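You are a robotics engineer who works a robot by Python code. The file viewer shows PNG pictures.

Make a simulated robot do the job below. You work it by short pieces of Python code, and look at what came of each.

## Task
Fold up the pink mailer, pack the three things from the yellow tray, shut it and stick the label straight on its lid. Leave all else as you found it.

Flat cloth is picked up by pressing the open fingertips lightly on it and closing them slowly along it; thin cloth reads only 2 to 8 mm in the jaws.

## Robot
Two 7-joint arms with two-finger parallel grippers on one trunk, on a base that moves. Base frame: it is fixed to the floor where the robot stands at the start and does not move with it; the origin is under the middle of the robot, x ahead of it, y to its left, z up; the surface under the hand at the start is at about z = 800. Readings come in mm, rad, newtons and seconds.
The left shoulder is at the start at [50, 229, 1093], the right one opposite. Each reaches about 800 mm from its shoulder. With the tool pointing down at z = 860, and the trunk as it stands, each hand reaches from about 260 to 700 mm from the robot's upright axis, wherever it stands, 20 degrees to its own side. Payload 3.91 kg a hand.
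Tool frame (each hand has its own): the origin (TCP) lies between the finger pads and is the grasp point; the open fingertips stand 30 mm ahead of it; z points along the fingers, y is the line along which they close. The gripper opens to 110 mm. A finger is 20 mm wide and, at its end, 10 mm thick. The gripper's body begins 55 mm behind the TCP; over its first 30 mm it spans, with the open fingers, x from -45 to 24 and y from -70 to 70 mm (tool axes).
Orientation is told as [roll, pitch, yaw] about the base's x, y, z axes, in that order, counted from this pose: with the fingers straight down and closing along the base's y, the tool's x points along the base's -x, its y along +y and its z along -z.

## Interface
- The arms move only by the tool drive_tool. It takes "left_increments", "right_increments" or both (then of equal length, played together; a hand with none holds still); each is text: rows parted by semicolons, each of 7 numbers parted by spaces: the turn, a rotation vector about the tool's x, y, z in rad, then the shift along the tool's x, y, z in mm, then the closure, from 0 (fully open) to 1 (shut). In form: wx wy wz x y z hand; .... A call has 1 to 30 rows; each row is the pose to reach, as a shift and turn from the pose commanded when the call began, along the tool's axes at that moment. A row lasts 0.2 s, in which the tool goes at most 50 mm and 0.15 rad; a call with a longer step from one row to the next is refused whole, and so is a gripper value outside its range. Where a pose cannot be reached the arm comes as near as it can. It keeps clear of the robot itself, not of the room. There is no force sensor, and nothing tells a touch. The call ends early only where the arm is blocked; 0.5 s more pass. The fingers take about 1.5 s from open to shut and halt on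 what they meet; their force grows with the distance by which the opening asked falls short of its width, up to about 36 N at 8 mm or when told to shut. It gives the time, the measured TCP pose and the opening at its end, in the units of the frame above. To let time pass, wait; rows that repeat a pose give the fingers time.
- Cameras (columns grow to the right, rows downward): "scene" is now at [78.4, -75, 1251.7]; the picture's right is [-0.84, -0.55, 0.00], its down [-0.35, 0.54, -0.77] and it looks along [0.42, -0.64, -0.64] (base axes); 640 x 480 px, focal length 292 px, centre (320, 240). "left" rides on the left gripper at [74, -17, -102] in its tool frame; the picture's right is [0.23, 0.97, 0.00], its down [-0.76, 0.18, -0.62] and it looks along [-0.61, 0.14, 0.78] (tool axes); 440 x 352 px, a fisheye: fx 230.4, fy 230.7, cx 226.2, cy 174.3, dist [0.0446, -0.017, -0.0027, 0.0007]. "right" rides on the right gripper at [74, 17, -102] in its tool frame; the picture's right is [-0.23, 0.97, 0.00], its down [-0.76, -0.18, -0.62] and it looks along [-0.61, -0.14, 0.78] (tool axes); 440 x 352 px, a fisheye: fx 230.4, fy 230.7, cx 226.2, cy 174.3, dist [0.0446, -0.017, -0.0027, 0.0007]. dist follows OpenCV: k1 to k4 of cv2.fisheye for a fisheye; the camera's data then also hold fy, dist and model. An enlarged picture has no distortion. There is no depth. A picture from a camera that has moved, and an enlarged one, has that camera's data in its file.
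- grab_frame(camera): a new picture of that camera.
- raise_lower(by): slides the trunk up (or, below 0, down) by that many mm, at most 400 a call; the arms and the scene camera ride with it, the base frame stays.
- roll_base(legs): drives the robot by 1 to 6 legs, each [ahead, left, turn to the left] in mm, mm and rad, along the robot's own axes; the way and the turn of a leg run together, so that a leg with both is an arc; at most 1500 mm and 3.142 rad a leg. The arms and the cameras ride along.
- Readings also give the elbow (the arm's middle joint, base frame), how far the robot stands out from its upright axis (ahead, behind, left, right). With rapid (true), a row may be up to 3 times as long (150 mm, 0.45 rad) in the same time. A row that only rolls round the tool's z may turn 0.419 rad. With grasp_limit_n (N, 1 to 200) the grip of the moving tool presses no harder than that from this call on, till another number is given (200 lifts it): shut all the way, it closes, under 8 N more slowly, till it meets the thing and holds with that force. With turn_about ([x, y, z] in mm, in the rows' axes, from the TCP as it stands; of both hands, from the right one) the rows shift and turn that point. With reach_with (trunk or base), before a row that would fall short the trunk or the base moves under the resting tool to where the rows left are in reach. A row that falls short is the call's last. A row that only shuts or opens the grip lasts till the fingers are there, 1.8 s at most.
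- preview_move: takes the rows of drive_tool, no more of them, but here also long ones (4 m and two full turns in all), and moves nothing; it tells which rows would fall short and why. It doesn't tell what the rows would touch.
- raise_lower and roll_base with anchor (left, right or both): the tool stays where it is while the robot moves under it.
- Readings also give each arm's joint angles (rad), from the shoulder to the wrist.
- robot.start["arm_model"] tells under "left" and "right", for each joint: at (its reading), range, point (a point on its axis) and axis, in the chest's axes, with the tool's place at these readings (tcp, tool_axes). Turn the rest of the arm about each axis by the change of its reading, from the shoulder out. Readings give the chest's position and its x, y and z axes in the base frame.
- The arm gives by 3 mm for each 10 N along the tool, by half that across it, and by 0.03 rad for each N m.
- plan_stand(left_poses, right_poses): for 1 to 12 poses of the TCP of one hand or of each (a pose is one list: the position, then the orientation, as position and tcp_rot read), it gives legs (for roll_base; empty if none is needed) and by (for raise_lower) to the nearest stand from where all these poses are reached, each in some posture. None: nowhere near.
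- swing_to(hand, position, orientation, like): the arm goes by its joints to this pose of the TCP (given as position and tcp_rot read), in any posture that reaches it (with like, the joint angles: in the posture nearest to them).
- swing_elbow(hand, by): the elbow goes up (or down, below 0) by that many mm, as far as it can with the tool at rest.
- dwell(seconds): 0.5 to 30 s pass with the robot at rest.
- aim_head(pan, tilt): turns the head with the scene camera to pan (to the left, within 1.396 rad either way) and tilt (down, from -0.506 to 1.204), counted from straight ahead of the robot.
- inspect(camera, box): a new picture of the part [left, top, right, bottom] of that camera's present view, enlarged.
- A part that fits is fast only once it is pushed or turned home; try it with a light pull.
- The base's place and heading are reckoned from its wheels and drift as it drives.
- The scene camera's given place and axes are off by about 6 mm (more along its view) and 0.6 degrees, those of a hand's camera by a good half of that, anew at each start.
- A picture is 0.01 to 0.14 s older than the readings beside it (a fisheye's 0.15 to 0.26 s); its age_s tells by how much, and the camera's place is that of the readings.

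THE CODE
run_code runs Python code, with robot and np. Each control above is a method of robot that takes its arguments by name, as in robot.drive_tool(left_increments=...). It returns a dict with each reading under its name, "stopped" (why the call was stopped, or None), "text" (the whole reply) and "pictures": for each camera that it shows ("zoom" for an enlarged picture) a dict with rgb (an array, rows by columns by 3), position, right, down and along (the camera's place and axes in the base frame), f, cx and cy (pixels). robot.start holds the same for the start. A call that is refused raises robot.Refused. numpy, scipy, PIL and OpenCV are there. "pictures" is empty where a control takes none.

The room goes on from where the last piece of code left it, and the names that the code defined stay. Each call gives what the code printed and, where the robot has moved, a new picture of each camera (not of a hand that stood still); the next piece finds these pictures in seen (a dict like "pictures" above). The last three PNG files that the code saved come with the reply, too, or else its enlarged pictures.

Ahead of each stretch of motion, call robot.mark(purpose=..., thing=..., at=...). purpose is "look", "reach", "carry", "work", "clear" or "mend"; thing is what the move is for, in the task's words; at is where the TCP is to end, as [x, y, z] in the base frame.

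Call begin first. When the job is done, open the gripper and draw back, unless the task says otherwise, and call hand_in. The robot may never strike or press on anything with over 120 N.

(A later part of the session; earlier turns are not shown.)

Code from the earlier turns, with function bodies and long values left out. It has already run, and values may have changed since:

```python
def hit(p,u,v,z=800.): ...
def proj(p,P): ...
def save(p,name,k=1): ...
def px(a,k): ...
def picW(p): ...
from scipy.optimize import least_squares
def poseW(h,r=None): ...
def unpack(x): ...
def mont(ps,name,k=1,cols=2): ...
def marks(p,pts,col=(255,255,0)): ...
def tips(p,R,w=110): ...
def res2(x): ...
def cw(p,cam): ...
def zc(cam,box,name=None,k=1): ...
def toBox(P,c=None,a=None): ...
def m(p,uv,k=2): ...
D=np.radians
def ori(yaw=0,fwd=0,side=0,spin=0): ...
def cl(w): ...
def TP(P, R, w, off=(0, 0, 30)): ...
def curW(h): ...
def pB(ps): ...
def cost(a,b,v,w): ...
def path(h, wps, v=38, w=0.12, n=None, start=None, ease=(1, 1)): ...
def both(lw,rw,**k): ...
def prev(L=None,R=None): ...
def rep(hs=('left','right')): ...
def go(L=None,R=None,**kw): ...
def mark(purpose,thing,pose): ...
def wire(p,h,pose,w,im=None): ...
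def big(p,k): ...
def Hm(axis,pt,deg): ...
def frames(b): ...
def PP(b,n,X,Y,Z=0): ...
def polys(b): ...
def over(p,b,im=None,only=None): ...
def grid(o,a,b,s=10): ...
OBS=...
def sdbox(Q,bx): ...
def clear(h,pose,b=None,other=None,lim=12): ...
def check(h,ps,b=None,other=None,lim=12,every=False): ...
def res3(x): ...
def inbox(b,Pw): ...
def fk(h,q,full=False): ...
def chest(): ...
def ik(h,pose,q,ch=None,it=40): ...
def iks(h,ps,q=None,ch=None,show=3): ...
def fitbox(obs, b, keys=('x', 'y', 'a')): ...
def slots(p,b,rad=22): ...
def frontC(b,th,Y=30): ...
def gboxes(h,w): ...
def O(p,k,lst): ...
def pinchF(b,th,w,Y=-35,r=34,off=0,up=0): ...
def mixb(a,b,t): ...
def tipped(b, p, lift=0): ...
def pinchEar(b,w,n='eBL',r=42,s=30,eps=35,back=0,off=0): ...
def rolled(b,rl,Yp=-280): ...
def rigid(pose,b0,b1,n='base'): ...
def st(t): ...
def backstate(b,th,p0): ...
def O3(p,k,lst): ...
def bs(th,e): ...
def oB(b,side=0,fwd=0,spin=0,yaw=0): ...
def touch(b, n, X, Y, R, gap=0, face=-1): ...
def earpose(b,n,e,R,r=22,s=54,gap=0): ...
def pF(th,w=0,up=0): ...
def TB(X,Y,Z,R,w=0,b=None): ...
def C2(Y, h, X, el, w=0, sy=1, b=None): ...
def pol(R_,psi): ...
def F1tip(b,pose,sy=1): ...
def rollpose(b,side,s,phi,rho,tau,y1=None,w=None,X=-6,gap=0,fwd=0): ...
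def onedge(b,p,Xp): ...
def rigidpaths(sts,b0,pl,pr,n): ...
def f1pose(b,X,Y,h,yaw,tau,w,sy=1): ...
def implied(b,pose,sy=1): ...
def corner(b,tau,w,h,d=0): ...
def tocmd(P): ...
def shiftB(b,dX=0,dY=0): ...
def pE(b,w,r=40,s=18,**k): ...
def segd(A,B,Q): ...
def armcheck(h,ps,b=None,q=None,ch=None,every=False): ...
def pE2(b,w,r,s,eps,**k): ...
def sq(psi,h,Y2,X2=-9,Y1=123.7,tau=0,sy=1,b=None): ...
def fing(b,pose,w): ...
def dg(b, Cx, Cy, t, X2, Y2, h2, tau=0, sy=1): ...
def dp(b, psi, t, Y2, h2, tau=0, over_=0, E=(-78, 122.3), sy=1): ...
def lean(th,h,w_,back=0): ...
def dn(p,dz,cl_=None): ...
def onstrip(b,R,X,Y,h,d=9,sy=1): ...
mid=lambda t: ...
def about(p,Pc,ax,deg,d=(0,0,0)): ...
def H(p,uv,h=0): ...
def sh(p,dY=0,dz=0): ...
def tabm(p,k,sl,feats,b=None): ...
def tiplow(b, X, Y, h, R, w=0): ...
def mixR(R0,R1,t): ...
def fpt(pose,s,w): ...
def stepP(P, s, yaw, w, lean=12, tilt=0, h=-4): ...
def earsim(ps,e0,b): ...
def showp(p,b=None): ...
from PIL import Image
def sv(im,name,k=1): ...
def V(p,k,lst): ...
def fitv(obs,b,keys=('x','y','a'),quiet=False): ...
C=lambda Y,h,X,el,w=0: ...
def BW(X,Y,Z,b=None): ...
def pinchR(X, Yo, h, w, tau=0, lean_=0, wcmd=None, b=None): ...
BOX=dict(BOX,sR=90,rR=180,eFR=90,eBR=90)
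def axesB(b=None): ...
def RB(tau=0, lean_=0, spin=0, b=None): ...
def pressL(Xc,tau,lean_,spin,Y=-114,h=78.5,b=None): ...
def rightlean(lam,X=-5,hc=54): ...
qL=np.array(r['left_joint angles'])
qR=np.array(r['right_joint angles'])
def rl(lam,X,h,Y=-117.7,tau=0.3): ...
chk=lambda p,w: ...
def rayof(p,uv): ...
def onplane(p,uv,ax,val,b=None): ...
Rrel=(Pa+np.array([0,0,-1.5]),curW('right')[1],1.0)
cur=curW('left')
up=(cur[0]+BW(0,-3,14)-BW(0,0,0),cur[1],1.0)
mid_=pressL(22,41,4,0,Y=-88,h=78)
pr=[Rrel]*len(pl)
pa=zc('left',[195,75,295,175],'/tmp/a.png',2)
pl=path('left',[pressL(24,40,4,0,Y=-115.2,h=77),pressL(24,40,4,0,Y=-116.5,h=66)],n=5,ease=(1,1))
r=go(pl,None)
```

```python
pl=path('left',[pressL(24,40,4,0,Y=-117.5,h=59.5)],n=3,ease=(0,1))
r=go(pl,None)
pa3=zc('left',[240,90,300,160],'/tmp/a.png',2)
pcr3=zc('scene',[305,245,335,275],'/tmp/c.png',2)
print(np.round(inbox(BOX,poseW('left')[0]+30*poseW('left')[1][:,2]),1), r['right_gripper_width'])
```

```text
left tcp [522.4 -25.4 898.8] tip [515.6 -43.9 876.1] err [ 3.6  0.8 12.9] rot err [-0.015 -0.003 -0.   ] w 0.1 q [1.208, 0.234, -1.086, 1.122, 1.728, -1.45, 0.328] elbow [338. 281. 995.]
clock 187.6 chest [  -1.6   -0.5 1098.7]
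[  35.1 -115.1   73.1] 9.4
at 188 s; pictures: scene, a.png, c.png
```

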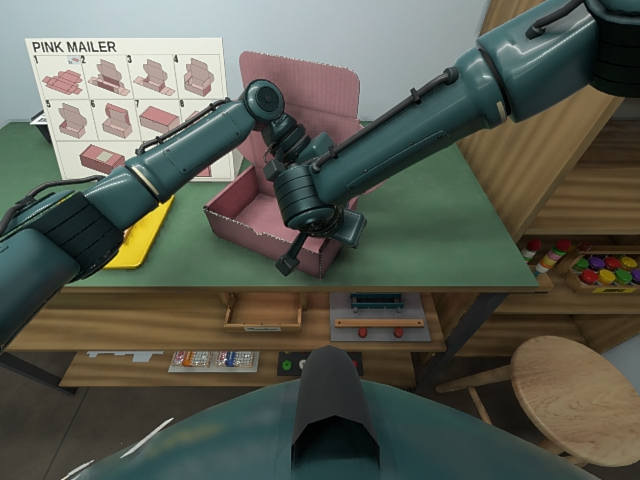

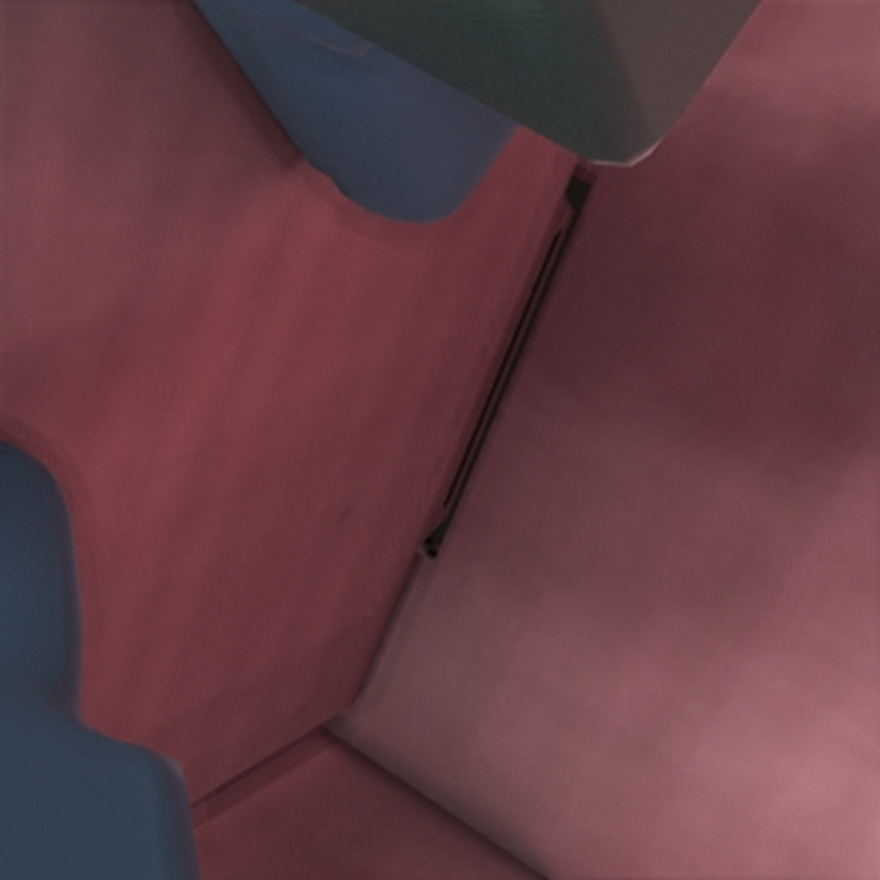

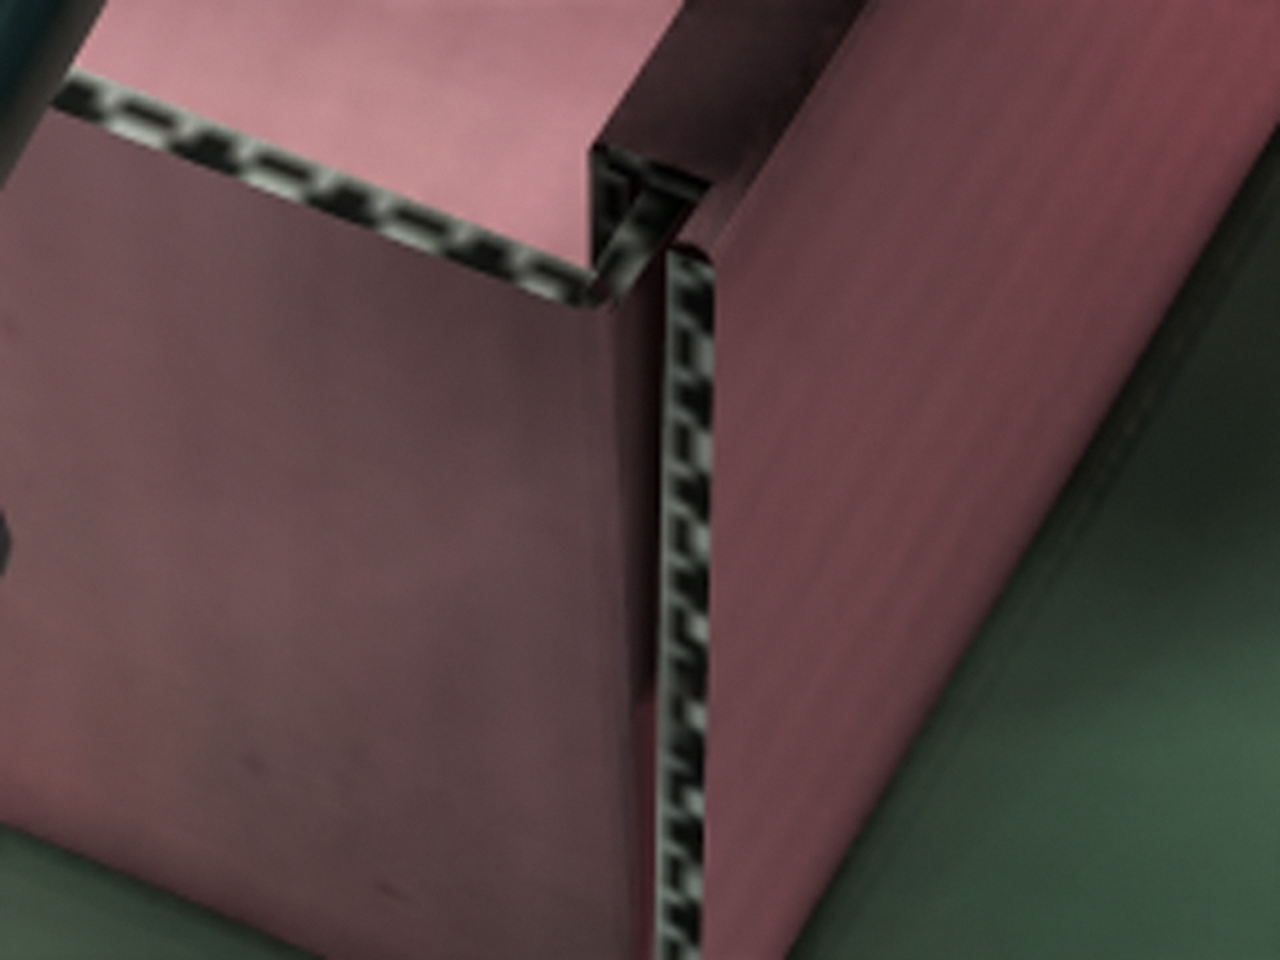

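```python
pics={}
for k,v in list(globals().items()):
    if isinstance(v,dict) and 'rgb' in v: pics[k]=v
    elif isinstance(v,dict) and k not in('pics',):
        for k2,v2 in v.items():
            if isinstance(v2,dict) and 'rgb' in v2: pics[f'{k}.{k2}']=v2
Tc=np.array([560,470,820.])
good=[]
for k,v in pics.items():
    try:
        uv=np.array(proj(v,Tc))[:2]; H_,W_=v['rgb'].shape[:2]
        fr=(Tc-np.array(v['position']))@np.array(v['along'])
        if fr>0 and 0<uv[0]<W_ and 0<uv[1]<H_: good.append(k); print(k,np.round(v['position']),np.round(uv),round(v['f']),v['rgb'].shape)
    except Exception as e: print(k,'err',e)
n=len(good); cols=4; rows=(n+cols-1)//cols
sheet=Image.new('RGB',(cols*400,max(rows,1)*300))
from PIL import ImageDraw
for i,k in enumerate(good):
    I=Image.fromarray(pics[k]['rgb']).resize((400,300)); ImageDraw.Draw(I).text((5,5),k,fill=(255,255,0)); sheet.paste(I,((i%cols)*400,(i//cols)*300))
sheet.save('/tmp/a.png')
```

```text
L0 [ 342.  -50. 1128.] [413. 202.] 230 (352, 440, 3)
S4 [ 110.   -2. 1238.] [ 94. 211.] 292 (480, 640, 3)
L4 [ 265.  241. 1132.] [301. 209.] 230 (352, 440, 3)
Sc [ 116.    1. 1233.] [ 93. 214.] 292 (480, 640, 3)
P2 [ 433. -193.  967.] [166. 323.] 230 (352, 440, 3)
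P_scene [ 115.    1. 1239.] [ 95. 216.] 292 (480, 640, 3)
at 188 s; pictures: a.png
```

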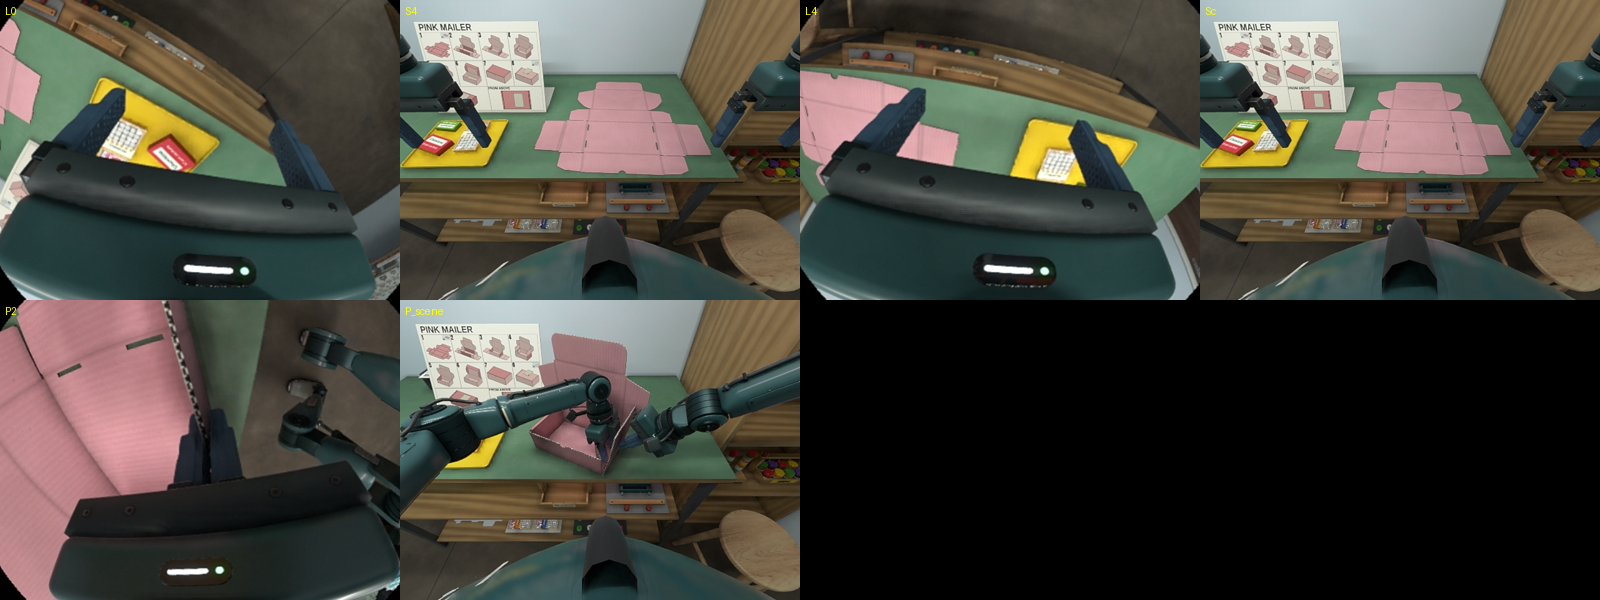

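```python
def crop(p,box,name,k):
    I=Image.fromarray(p['rgb']).crop(box); I=I.resize((I.width*k,I.height*k),Image.BICUBIC); I.save(name)
crop(pics['Sc'],(0,180,180,280),'/tmp/a.png',7)
crop(pics['L4'],(230,130,380,230),'/tmp/b.png',7)
crop(pics['L0'],(90,80,250,200),'/tmp/c.png',7)
print([ (k,list(pics[k].keys())) for k in ('Sc','L4','L0')])
```

```text
[('Sc', ['position', 'right', 'down', 'along', 'f', 'cx', 'cy', 'age_s', 'rgb']), ('L4', ['position', 'right', 'down', 'along', 'f', 'cx', 'cy', 'fy', 'dist', 'model', 'age_s', 'rgb']), ('L0', ['position', 'right', 'down', 'along', 'f', 'cx', 'cy', 'fy', 'dist', 'model', 'age_s', 'rgb'])]
at 188 s; pictures: a.png, b.png, c.png
```

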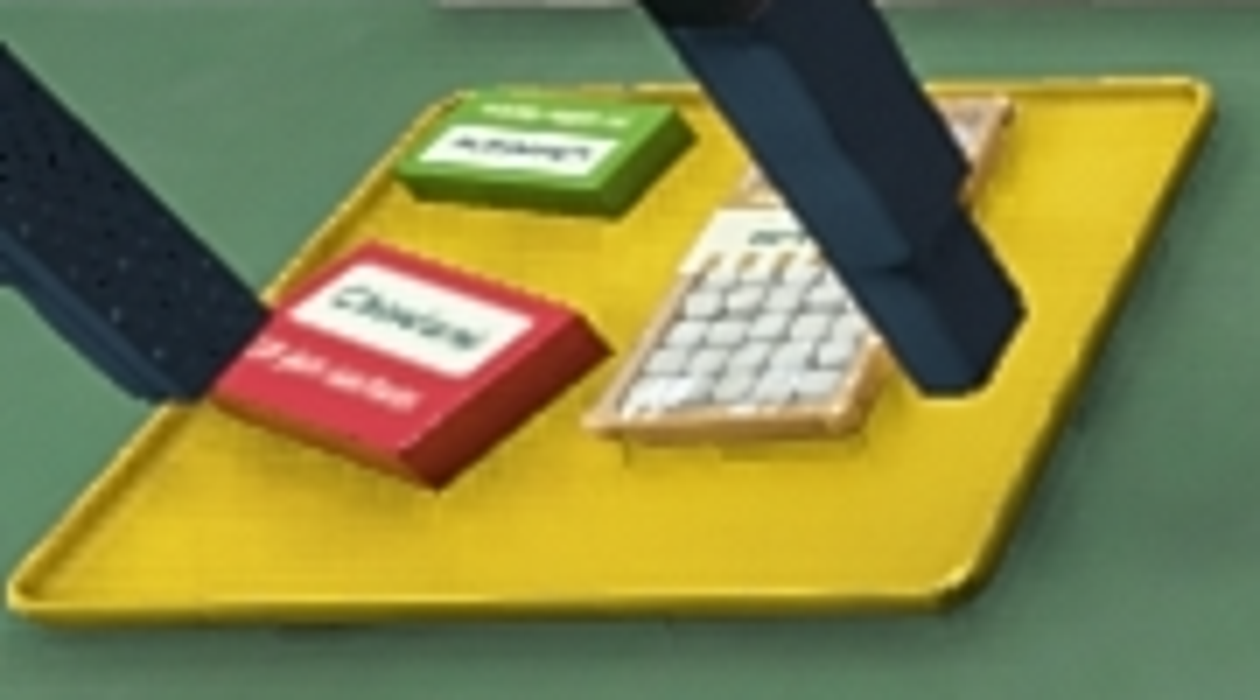

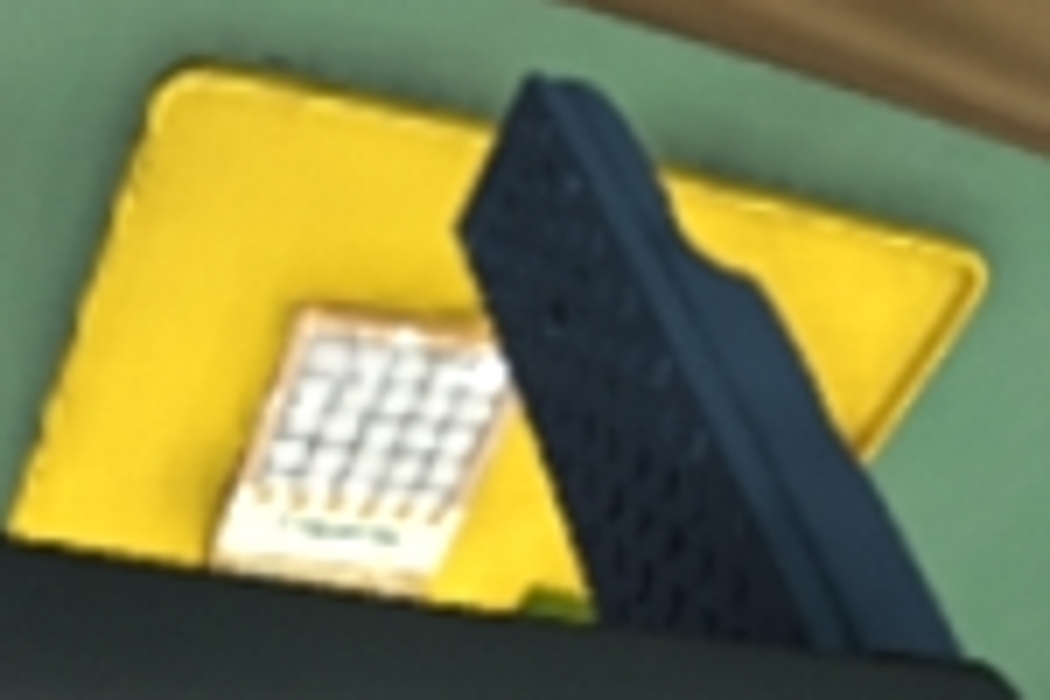

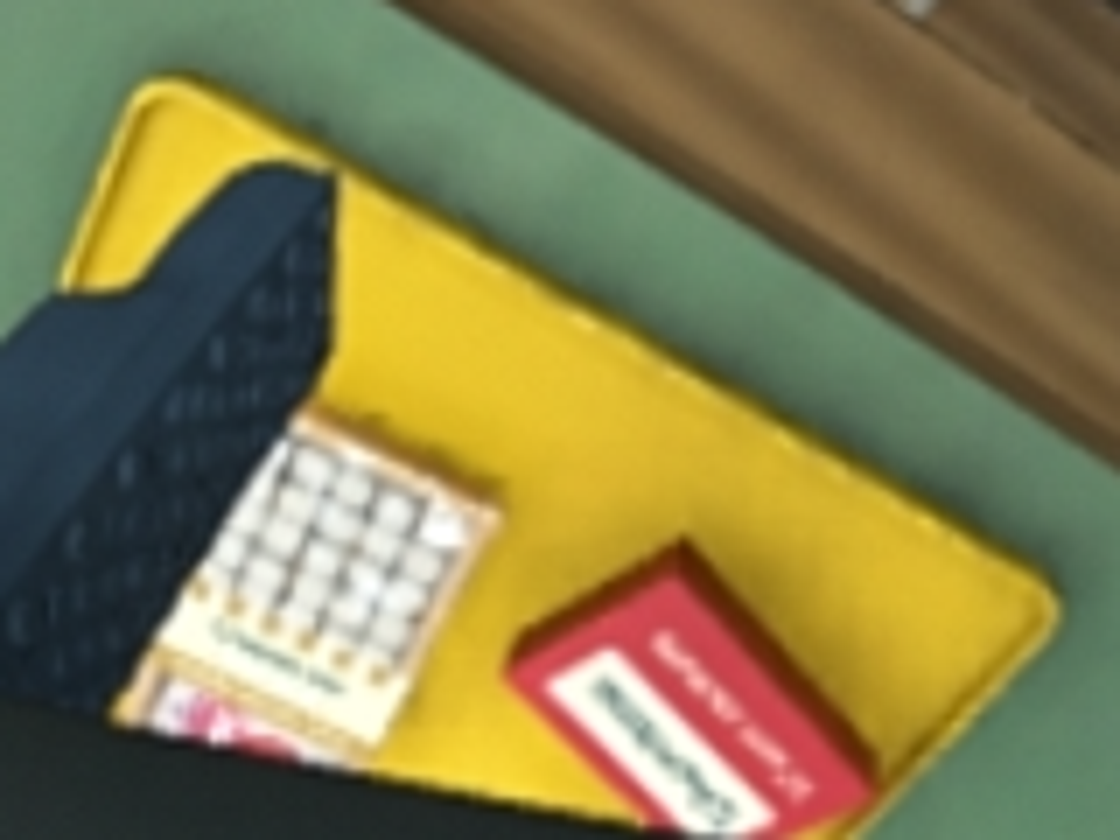

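```python
def ipt(o,sx,sy,top):
    a=D(o['a']); X=sx*o['l']/2; Y=sy*o['w']/2
    return np.array([o['x']+X*np.cos(a)-Y*np.sin(a),o['y']+X*np.sin(a)+Y*np.cos(a),o['z']+(o['h'] if top else 0)])
def fiti(obs,o,keys=('x','y','a','l','w','h')):
    def f(v):
        oo=dict(o,**dict(zip(keys,v))); out=[]
        for p,uv,s in obs:
            P=ipt(oo,*s); d=np.linalg.norm(P-np.array(p['position']))
            out+=list((np.array(proj(p,P))[:2]-np.array(uv))*d/p['f'])
        return out
    s=least_squares(f,[float(o[k]) for k in keys]); oo=dict(o,**dict(zip(keys,map(float,s.x))))
    print({k:round(v,1) for k,v in oo.items()},'rms',round(float(np.sqrt(np.mean(s.fun**2))),2)); return oo
def cu(p,off,k,lst): return [(p,(off[0]+(u+.5)/k-.5,off[1]+(v+.5)/k-.5),s) for (u,v),s in lst]
Sc_=pics['Sc']
RED=fiti(cu(Sc_,(0,180),7,[((372,243),(1,1,1)),((580,310),(1,-1,1)),((400,465),(-1,-1,1)),((437,490),(-1,-1,0)),((612,350),(1,-1,0))]),dict(x=530,y=535,a=-20,l=60,w=70,h=20,z=804))
GRN=fiti(cu(Sc_,(0,180),7,[((392,168),(-1,1,1)),((598,187),(-1,-1,1)),((672,104),(1,-1,1)),((470,90),(1,1,1)),((617,218),(-1,-1,0)),((696,136),(1,-1,0)),((412,198),(-1,1,0))]),dict(x=615,y=550,a=-5,l=45,w=70,h=15,z=804))
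SWT=fiti(cu(Sc_,(0,180),7,[((585,422),(-1,1,1)),((850,410),(-1,-1,1)),((1012,100),(1,-1,1))]),dict(x=575,y=430,a=0,l=140,w=70,h=20,z=804),('x','y','a','l','w'))
for uv in [(8,600),(975,600),(1215,80),(450,95)]: print(np.round(hit(Sc_,uv[0]/7,180+uv[1]/7,810)))
print(OBS)
```

```text
{'x': 519.0, 'y': 527.0, 'a': -20.2, 'l': 58.3, 'w': 83.5, 'h': 14.6, 'z': 804} rms 1.12
{'x': 612.8, 'y': 538.6, 'a': -6.9, 'l': 38.1, 'w': 69.4, 'h': 12.2, 'z': 804} rms 0.85
{'x': 552.6, 'y': 417.9, 'a': 3.6, 'l': 131.2, 'w': 69.6, 'h': 20, 'z': 804} rms 0.11
[436. 579. 810.]
[434. 328. 810.]
[646. 336. 810.]
[640. 583. 810.]
{'table': array([[ 400.   , -386.   ,  801.3  ],
       [ 400.   , -379.007,  801.3  ],
       [ 400.   , -372.014,  801.3  ],
       ...,
       [ 400.   ,  602.024,  776.3  ],
       [ 400.   ,  608.012,  776.3  ],
       [ 400.   ,  614.   ,  776.3  ]], shape=(13824, 3)), 'shelf': array([[ 485.   , -390.   ,  798.   ],
       [ 485.   , -390.   ,  807.744],
       [ 485.   , -390.   ,  817.487],
       ...,
       [1005.   , -390.   , 1158.513],
       [1005.   , -390.   , 1168.256],
       [1005.   , -390.   , 1178.   ]], shape=(2160, 3)), 'board': array([[ 700.   ,  212.   ,  798.   ],
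       [ 700.   ,  221.773,  798.   ],
       [ 700.   ,  231.545,  798.   ],
       ...,
       [ 775.   ,  622.455, 1088.   ],
       [ 775.   ,  632.227, 1088.   ],
       [ 775.   ,  642.   , 1088.   ]], shape=(1395, 3)), 'tray': array([[438.   , 338.   , 830.   ],
       [438.   , 347.704, 830.   ],
       [438.   , 357.407, 830.   ],
       ...,
       [660.   , 580.593, 830.   ],
       [660.   , 590.296, 830.   ],
       [660.   , 600.   , 830.   ]], shape=(672, 3))}
at 188 s; pictures: none, as the robot has not moved
```

```python
for uv in [(708,183),(655,160),(601,144),(590,150)]: print('R',np.round(onplane(pcr3,px(uv,2),0,-73),1))
print('R outer',np.round(onplane(pcr3,px((714,260),2),0,-78),1),np.round(onplane(pcr3,px((672,243),2),0,-78),1))
pcl=zc('scene',[198,198,216,216],'/tmp/a.png',2)
pcb=zc('scene',[215,195,275,235],'/tmp/b.png',2)
pR=cw(robot.grab_frame(camera='right')['pictures']['right'],'right'); save(pR,'/tmp/c.png',2)
```

```text
R [ -73.  -122.8   74.3]
R [ -73.  -119.8   74.5]
R [ -73.  -116.7   74.1]
R [ -73.  -116.1   73.3]
R outer [ -78.  -125.6   75.2] [ -78.  -123.2   75.2]
at 188 s; pictures: a.png, b.png, c.png
```

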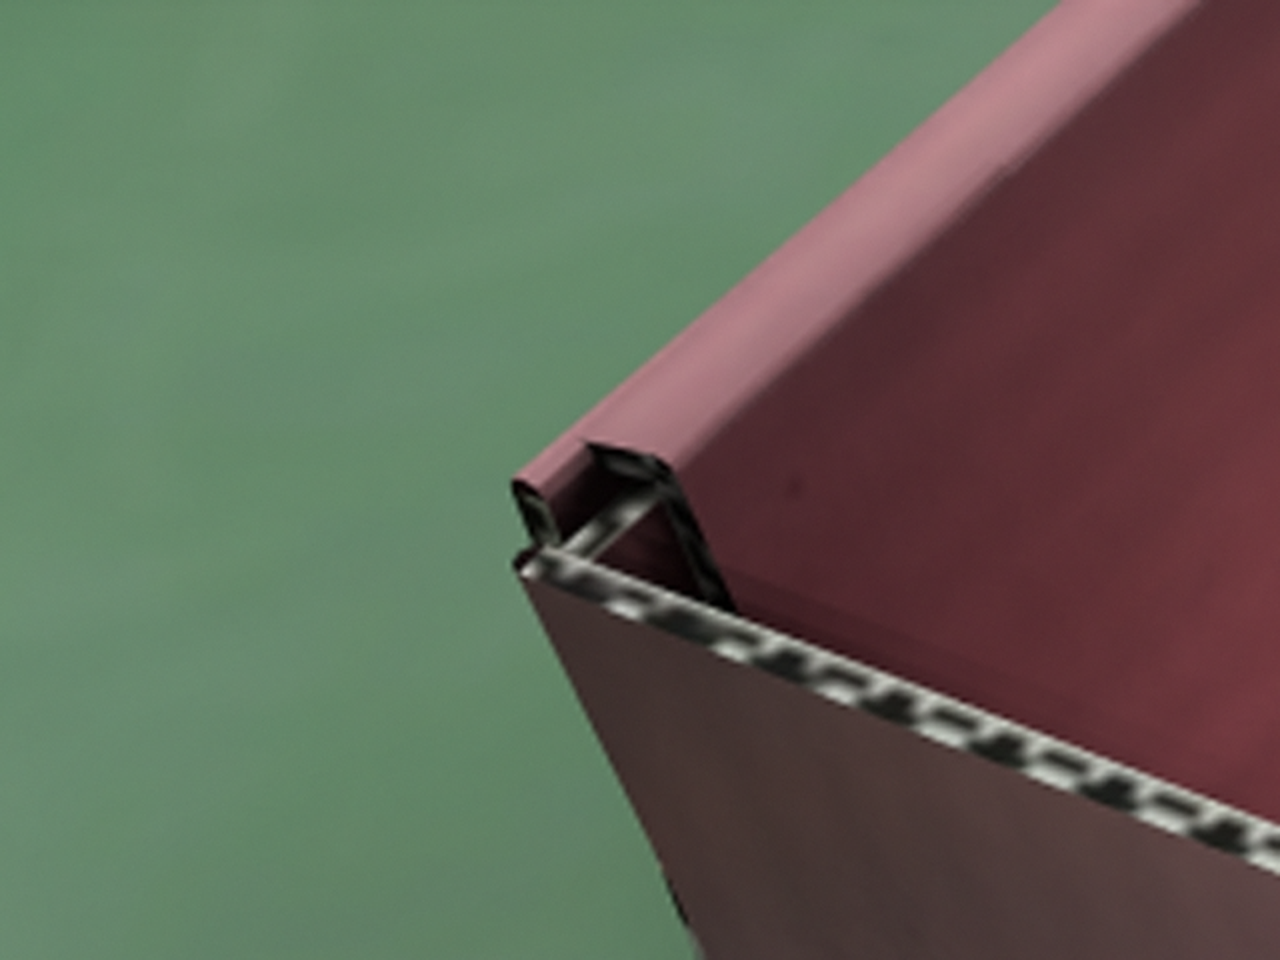

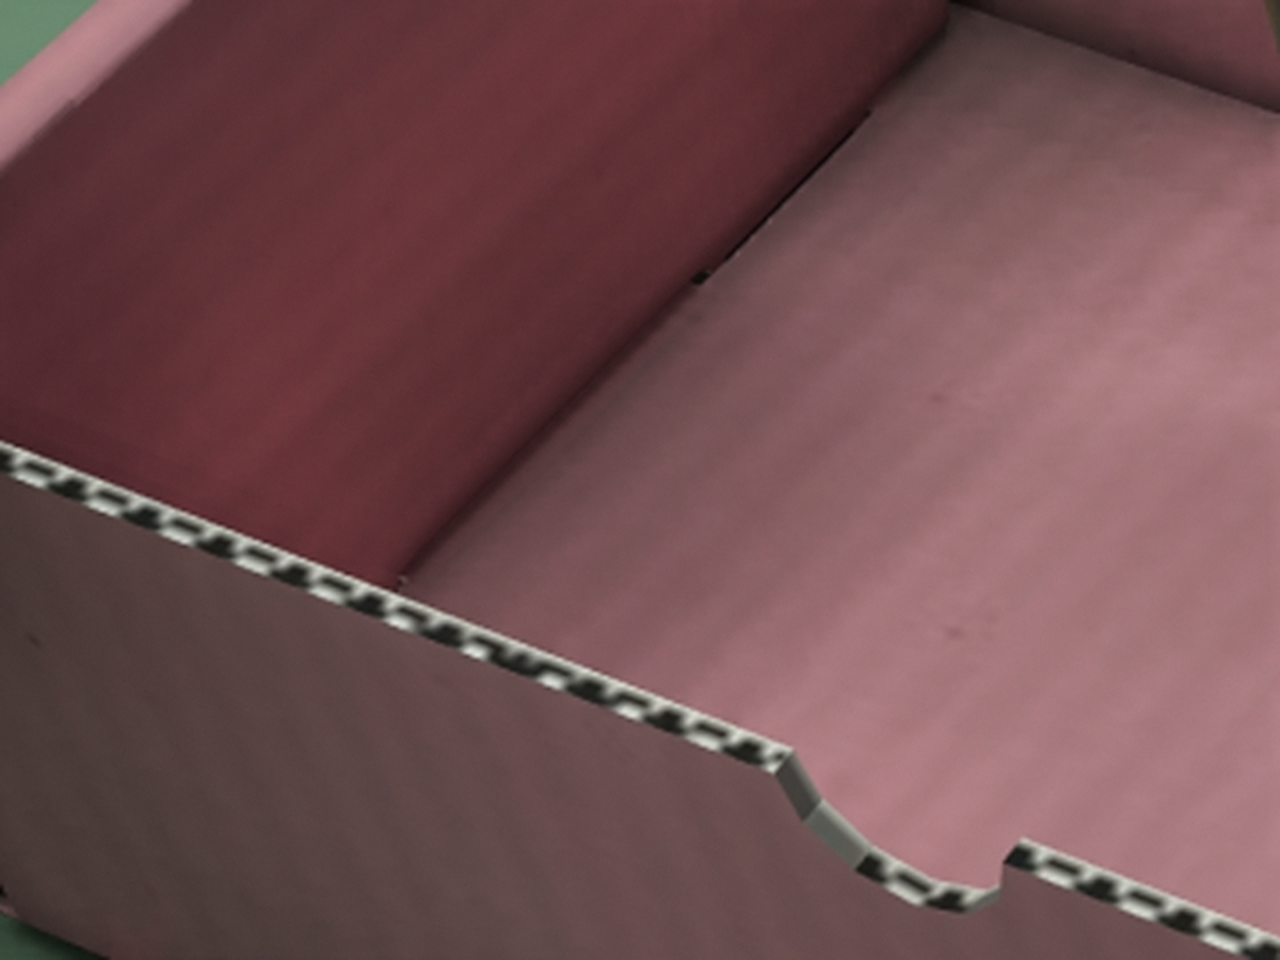

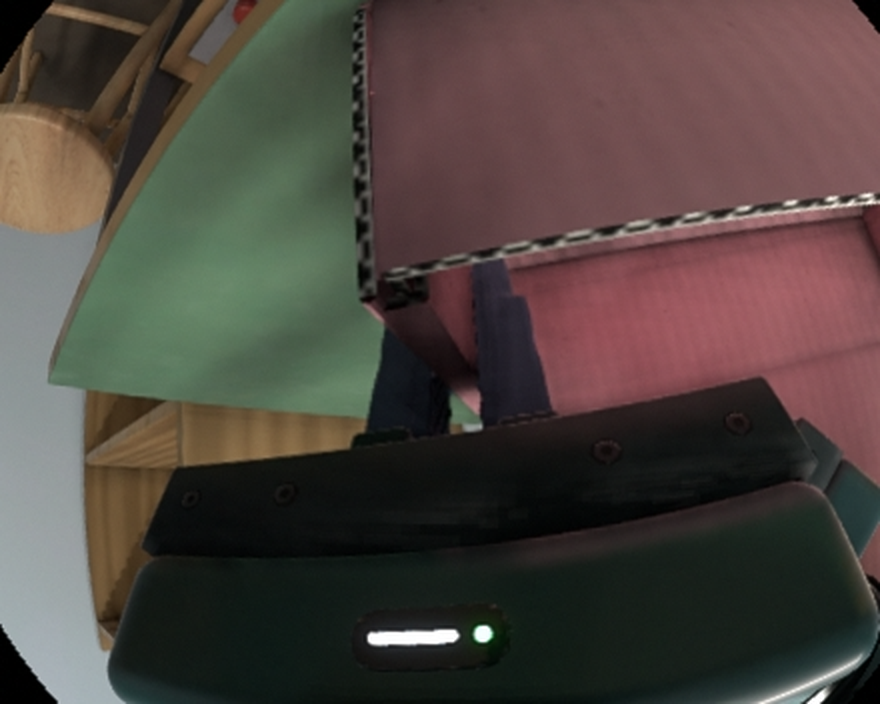

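```python
def lidax(b,al):
    Xb,Yb,Zb=axesB(b); a=D(al)
    return BW(76,0,74,b),-np.cos(a)*Xb+np.sin(a)*Zb,-np.sin(a)*Xb-np.cos(a)*Zb,Yb
def wingP(b,sy,al,om,s0=80,d0=38,beta=50,cam=-1,w=0,off=0,dyaw=0):
    Hn,s,d,Yb=lidax(b,al); o=D(om)
    e=np.cos(o)*sy*Yb+np.sin(o)*d; n=-np.sin(o)*sy*Yb+np.cos(o)*d   # n: inner side
    tip=Hn+s0*s+sy*110.4*Yb+d0*e+off*n
    o2=D(om+dyaw); e2=np.cos(o2)*sy*Yb+np.sin(o2)*d
    u=np.cos(D(beta))*s+np.sin(D(beta))*e2; z=-u
    x=cam*(np.sin(D(beta))*s-np.cos(D(beta))*e2); y=np.cross(z,x)
    return (tip+30*u,np.column_stack([x,y,z]),cl(w))
am=robot.start['arm_model']
print({h:[np.round(j['range'],2).tolist() for j in am[h]['joints']] for h in am} if 'joints' in am['left'] else am['left'].keys())
print(chest())
```

```text
dict_keys(['at', 'range', 'point', 'axis', 'slides', 'tcp', 'tool_axes'])
(array([  -1.645,   -0.475, 1098.7  ]), array([[ 1.   , -0.001, -0.002],
       [ 0.001,  1.   ,  0.   ],
       [ 0.002, -0.   ,  1.   ]]))
at 188 s; pictures: none, as the robot has not moved
```

```python
RG={h:np.array(am[h]['range']) for h in ('left','right')}
print(np.round(RG['left'],2).tolist(),np.round(RG['right'],2).tolist())
def track(h,ps,q,ch=None):
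    out=[];we=0;mm=9
    for p in ps:
        q,e,er,P=ik(h,p,q,ch); out.append(q); we=max(we,e+er*300); 
        mm=min(mm,np.min(np.minimum(q-RG[h][:,0],RG[h][:,1]-q)))
    return out,we,mm
def chz(dz=0,dx=0,dy=0):
    c,Cm=chest(); return (c+np.array([dx,dy,dz]),Cm)
def wingseq(b,sy,beta,cam,s0=80):
    return [wingP(b,sy,90,om,s0,38,beta,cam) for om in (0,25,50,75,93)]+[wingP(b,sy,al,93,s0,38,beta,cam) for al in (75,60,48)]
q0L=np.array([0.6,0.9,-1.2,1.8,1.0,-0.6,0.5]); q0R=np.array([1.9,0.7,-2.1,2.0,1.4,-0.4,1.8])
print(np.round(ik('left',(np.array([450,229,900.]),RB(0,20,0,dict(BOX,a=0)),1),qL)[0],2),np.round(ik('right',(np.array([450,-229,900.]),RB(0,20,0,dict(BOX,a=0)),1),qR)[0],2))
qL0=ik('left',(np.array([450,229,900.]),RB(0,20,0,dict(BOX,a=0)),1),qL)[0]; qR0=ik('right',(np.array([450,-229,900.]),RB(0,20,0,dict(BOX,a=0)),1),qR)[0]
for bx in (490,530):
  for dz in (0,100):
    for beta in (50,):
      for cam in (-1,1):
        b=dict(BOX,x=bx,y=30,a=0); line_=[]
        for h,sy,q0 in (('left',1,qL0),('right',-1,qR0)):
            seq=wingseq(b,sy,beta,cam)
            best=None
            for j7 in (-2,0,2):
                q=q0.copy(); q[6]=j7
                qs,we,mm=track(h,seq[::-1],q,chz(dz))
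                if best is None or (we>1,-mm)<(best[1]>1,-best[2]): best=(qs,we,mm)
            qs,we,mm=best
            line_.append(f"{h} err {we:.1f} mg {mm:.2f} first {np.round(qs[-1],1).tolist()} last {np.round(qs[0],1).tolist()}")
        print(bx,dz,beta,cam); print('   '+'\n   '.join(line_))
```

```text
[[-1.15, 2.97], [-0.4, 2.57], [-2.57, 2.57], [0.03, 2.51], [-2.86, 2.86], [-2.01, 2.01], [-3.0, 3.0]] [[-1.15, 2.97], [-0.4, 2.57], [-2.57, 2.57], [0.03, 2.51], [-2.86, 2.86], [-2.01, 2.01], [-3.0, 3.0]]
[ 1.2   1.   -1.21  2.1   1.12 -1.54  1.04] [ 2.06  0.92 -2.23  2.1   1.35 -1.06  1.22]
490 0 50 -1
   left err 0.0 mg 0.20 first [1.4, 0.8, -1.4, 1.2, 2.3, -1.4, -1.3] last [1.2, 0.7, -1.9, 2.2, -0.6, -1.7, 1.9]
   right err 0.0 mg 0.27 first [1.3, 0.7, -1.2, 1.2, 2.1, -1.3, -1.1] last [1.0, 0.5, -1.7, 2.1, -0.7, -1.7, 1.7]
490 0 50 1
   left err 376.1 mg 0.00 first [1.0, 0.5, -0.4, 1.2, 1.6, -1.8, -3.0] last [0.9, 0.8, -1.6, 2.2, -0.8, -1.5, -1.5]
   right err 345.4 mg 0.00 first [1.0, 0.5, -0.5, 1.2, 1.6, -1.7, -3.0] last [1.3, 0.4, -2.0, 2.1, -0.5, -1.9, -1.2]
490 100 50 -1
   left err 0.0 mg 0.35 first [1.4, 0.8, -1.6, 1.1, 2.4, -1.2, -1.5] last [1.0, 0.6, -2.0, 1.9, -0.8, -1.6, 2.0]
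   right err 0.0 mg 0.32 first [1.3, 0.7, -1.5, 1.2, 2.3, -1.1, -1.3] last [0.9, 0.5, -1.9, 1.8, -0.8, -1.7, 1.9]
490 100 50 1
   left err 0.0 mg 0.24 first [1.7, 0.7, -2.1, 1.1, -0.3, 1.1, -1.7] last [1.1, 0.6, -2.1, 1.9, -0.7, -1.7, -1.0]
   right err 0.0 mg 0.12 first [1.7, 0.6, -2.2, 1.2, -0.2, 0.9, -1.7] last [1.2, 0.3, -2.2, 1.8, -0.5, -1.9, -1.0]
530 0 50 -1
   left err 0.0 mg 0.33 first [1.5, 0.6, -1.4, 0.9, 2.3, -1.4, -1.4] last [1.2, 0.7, -1.9, 2.1, -0.6, -1.6, 1.9]
   right err 0.0 mg 0.32 first [1.4, 0.6, -1.2, 1.0, 2.1, -1.4, -1.2] last [1.2, 0.5, -1.8, 2.0, -0.5, -1.7, 1.8]
530 0 50 1
   left err 419.8 mg 0.00 first [1.2, 0.5, -0.5, 0.9, 1.6, -1.7, -3.0] last [0.9, 0.7, -1.5, 2.1, -0.7, -1.4, -1.4]
   right err 387.1 mg 0.00 first [1.2, 0.4, -0.6, 1.0, 1.6, -1.6, -3.0] last [1.4, 0.4, -2.1, 2.0, -0.3, -1.8, -1.1]
530 100 50 -1
   left err 0.0 mg 0.48 first [1.1, 0.5, -0.9, 0.8, 1.8, -1.5, -1.5] last [0.3, 0.6, -1.1, 1.8, -1.1, -1.1, 1.7]
   right err 0.0 mg 0.43 first [1.3, 0.5, -1.4, 0.9, 2.3, -1.2, -1.4] last [0.9, 0.4, -1.8, 1.7, -0.8, -1.6, 2.0]
530 100 50 1
   left err 473.6 mg 0.00 first [1.1, 0.4, -0.6, 0.8, 1.6, -1.6, -3.0] last [0.7, 0.6, -1.5, 1.8, -0.9, -1.4, -1.2]
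   right err 0.0 mg 0.22 first [1.6, 0.5, -2.2, 0.9, -0.2, 1.1, -1.7] last [1.2, 0.3, -2.2, 1.7, -0.5, -1.8, -0.9]
at 188 s; pictures: none, as the robot has not moved
```

```python
w1=pressL(24,40,4,0,Y=-112,h=82); w2=pressL(5,36,12,0,Y=-45,h=112)
pl=path('left',[w1,w2],v=30,w=0.1,ease=(1,1))
check('left',pl,BOX,other=chk(curW('right'),9.3),lim=12); armcheck('left',pl,BOX); print(len(pl),prev(pl,None))
mark('clear','pink mailer: right side wall',pl[-1])
r=go(pl,None)
pcr4=zc('scene',[305,245,335,275],'/tmp/c.png',2)
```

```text
left 5 rows; nearest: {'block/lid': (5.3, 0), 'tip+/eBR': (6.4, 0), 'tip-/eBR': (6.4, 0), 'tip+/sR': (6.6, 0), 'tip-/sR': (2.3, 0), 'tip+/tR': (1.7, 0), 'tip-/tR': (-1.3, 0), 'tip+/rR': (1.2, 0), 'tip-/rR': (-1.3, 0), 'tip+/hand': (21.1, 0), 'tip-/hand': (24.0, 0), 'rail/hand': (24.5, 0), 'cam/hand': (12.0, 0)}
left arm nearest {'box': (5, 0)}
preview 5 rows: every row is in reach
5 True
left tcp [531.3  47.9 940.7] tip [529.1  29.6 917. ] err [1.1 0.1 0.6] rot err [-0.001 -0.001  0.004] w 0.1 q [1.237, 0.461, -1.045, 1.354, 1.705, -1.438, 0.401] elbow [ 320.  351. 1012.]
clock 189.7 chest [  -0.2   -2.5 1097.4]
at 190 s; pictures: scene, left, c.png
```

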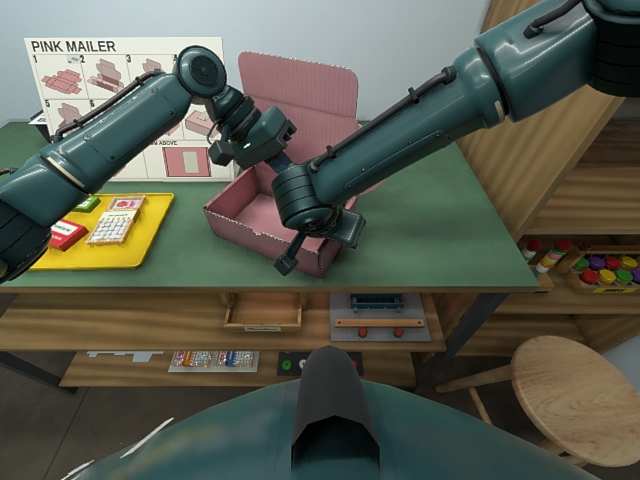

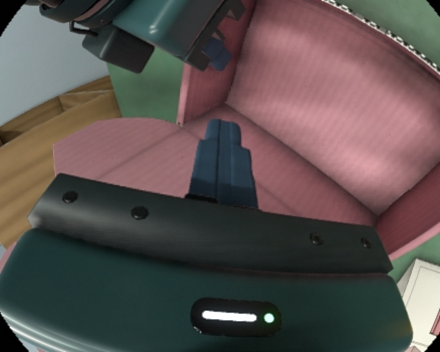

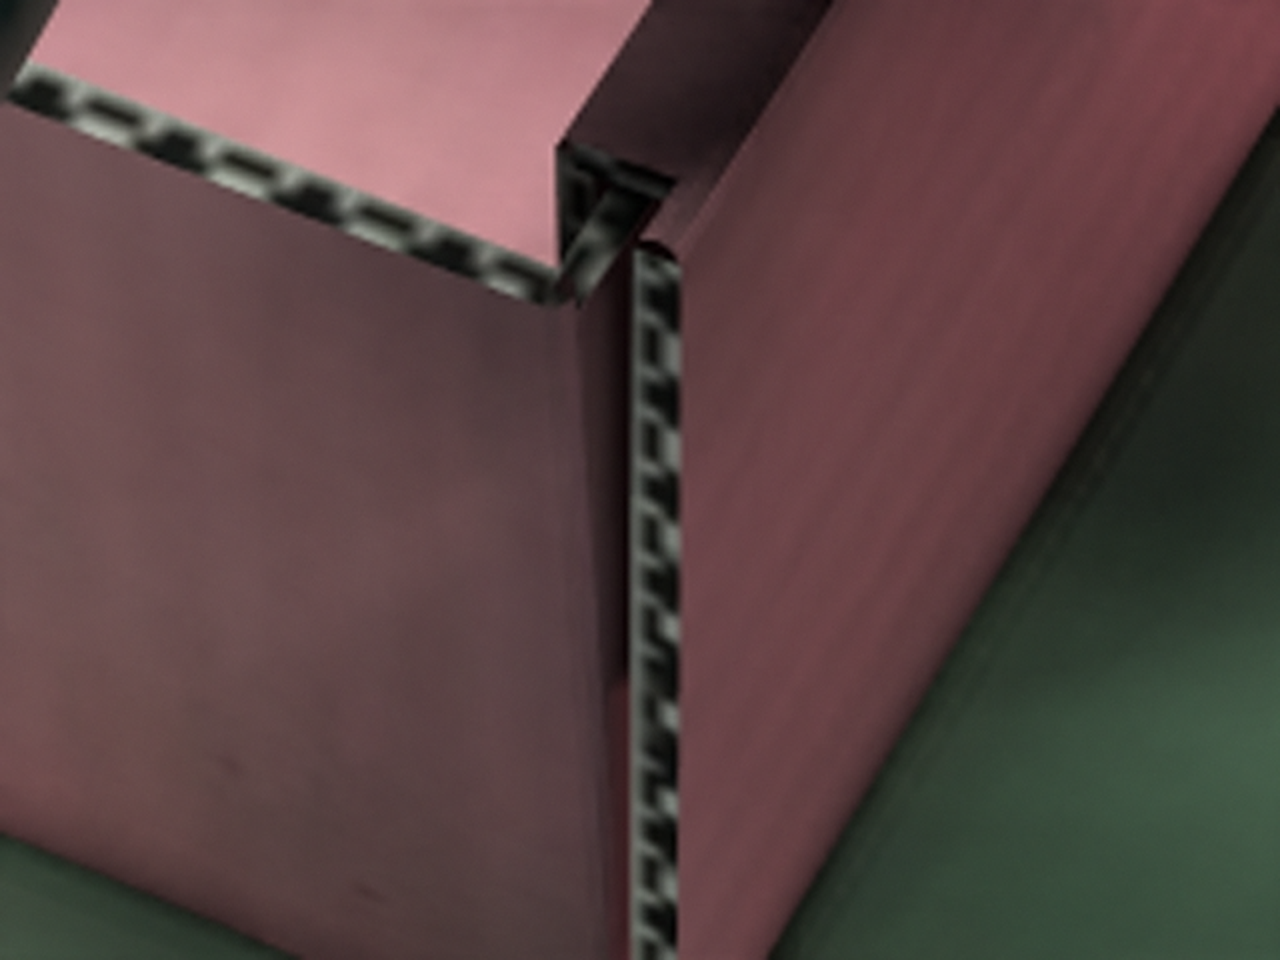

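```python
pa=zc('left',[205,45,265,115],'/tmp/a.png',2)
pb=zc('left',[365,165,435,235],'/tmp/b.png',2)
pt=zc('scene',[30,180,180,275],'/tmp/c.png',2)
```

```text
at 190 s; pictures: a.png, b.png, c.png
```

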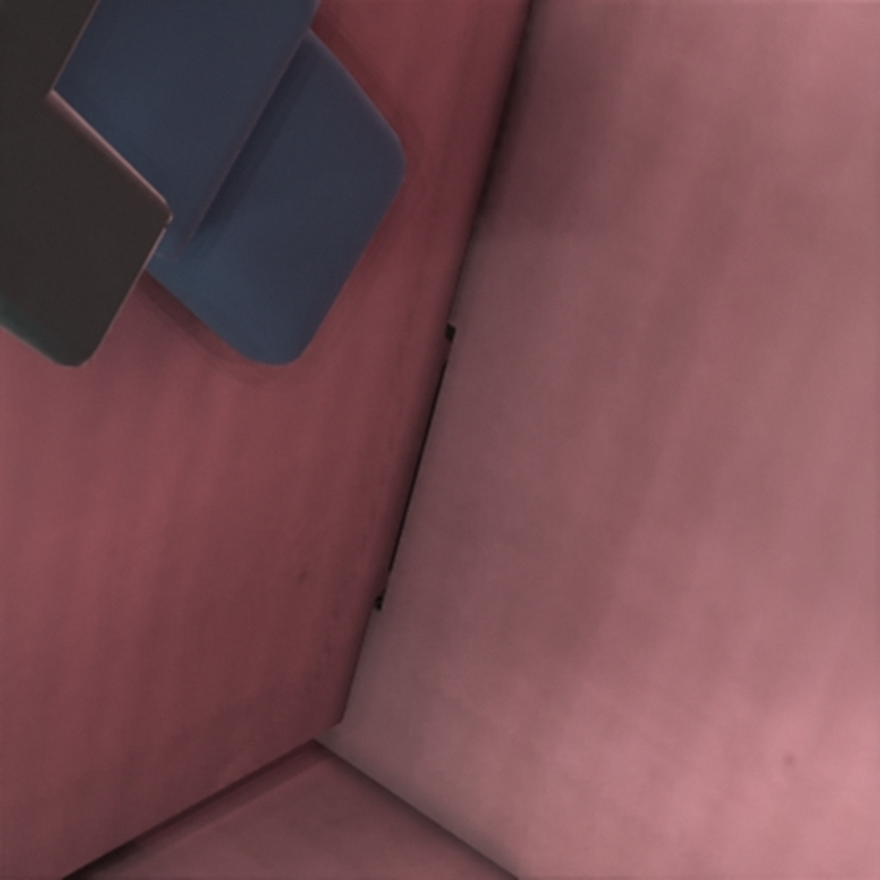

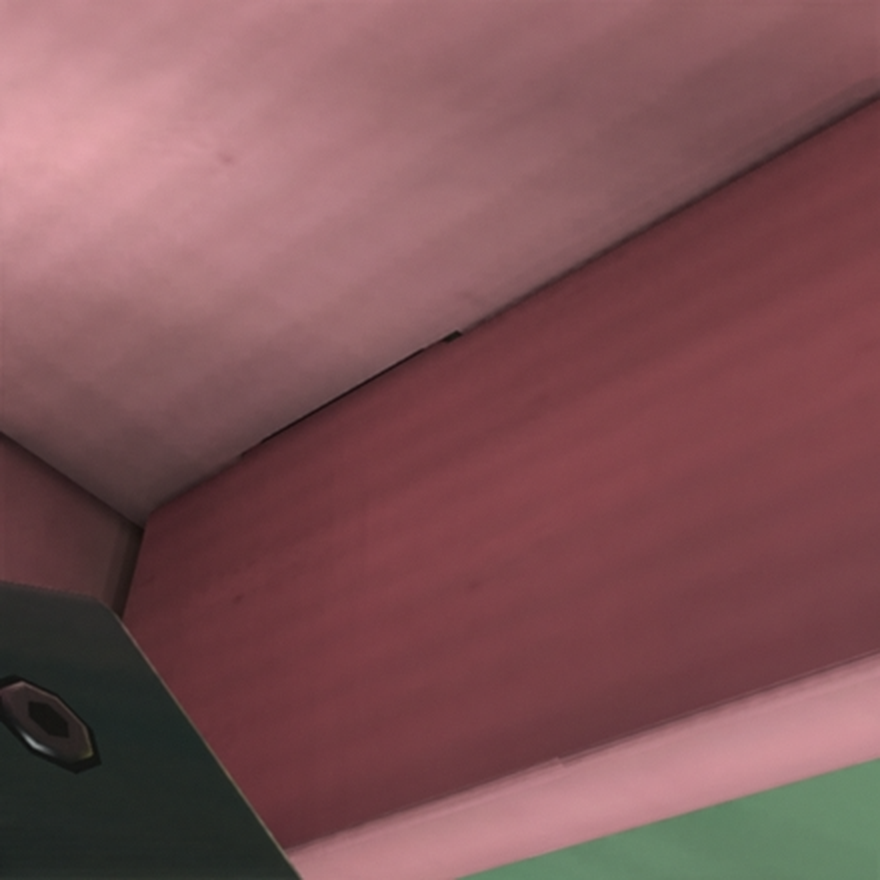

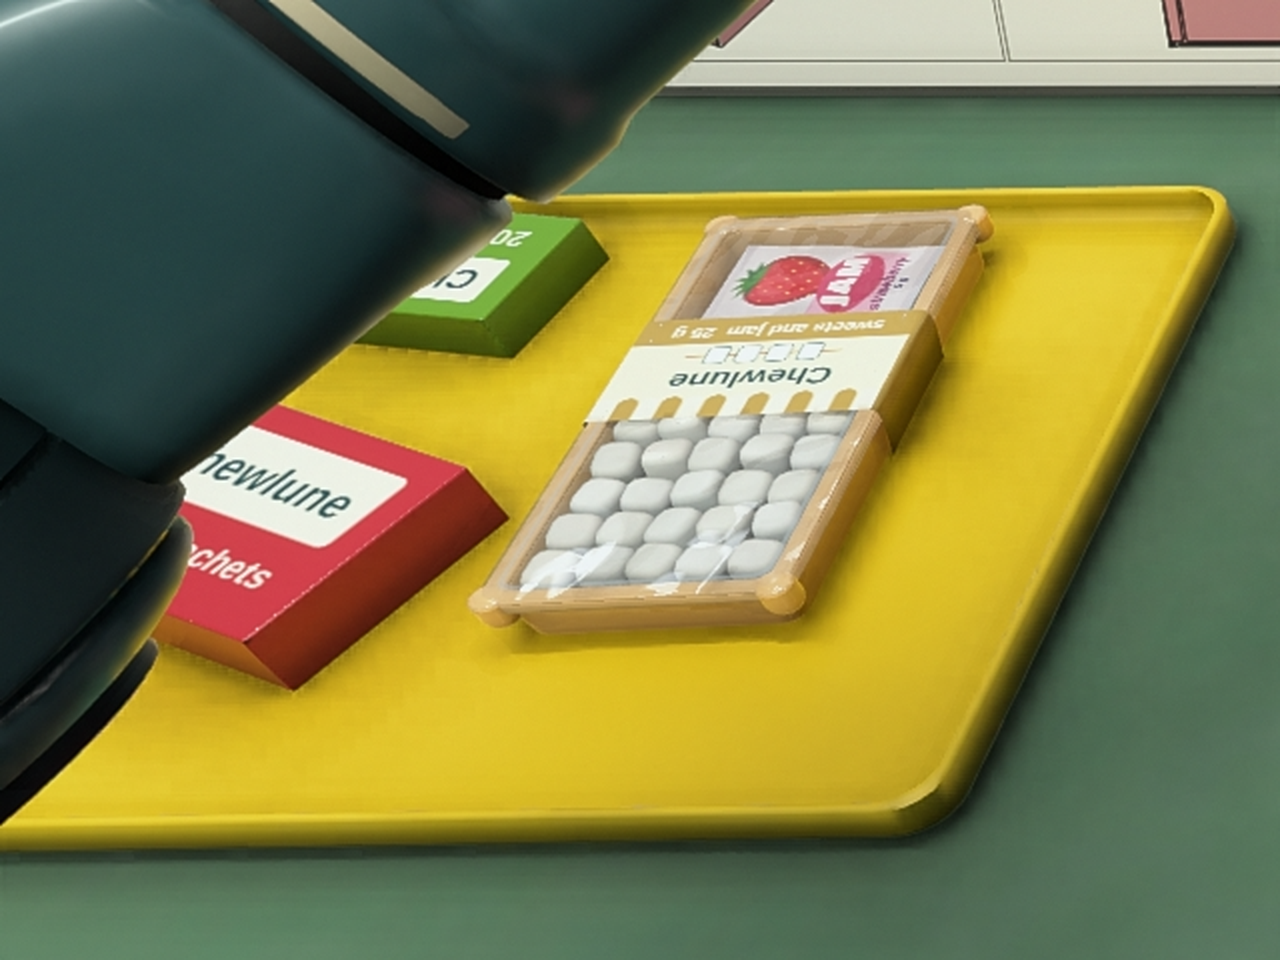

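```python
ps=zc('scene',[180,40,420,300],'/tmp/a.png',2)
sv(over(ps,BOX),'/tmp/b.png',2)
```

```text
at 190 s; pictures: a.png, b.png
```

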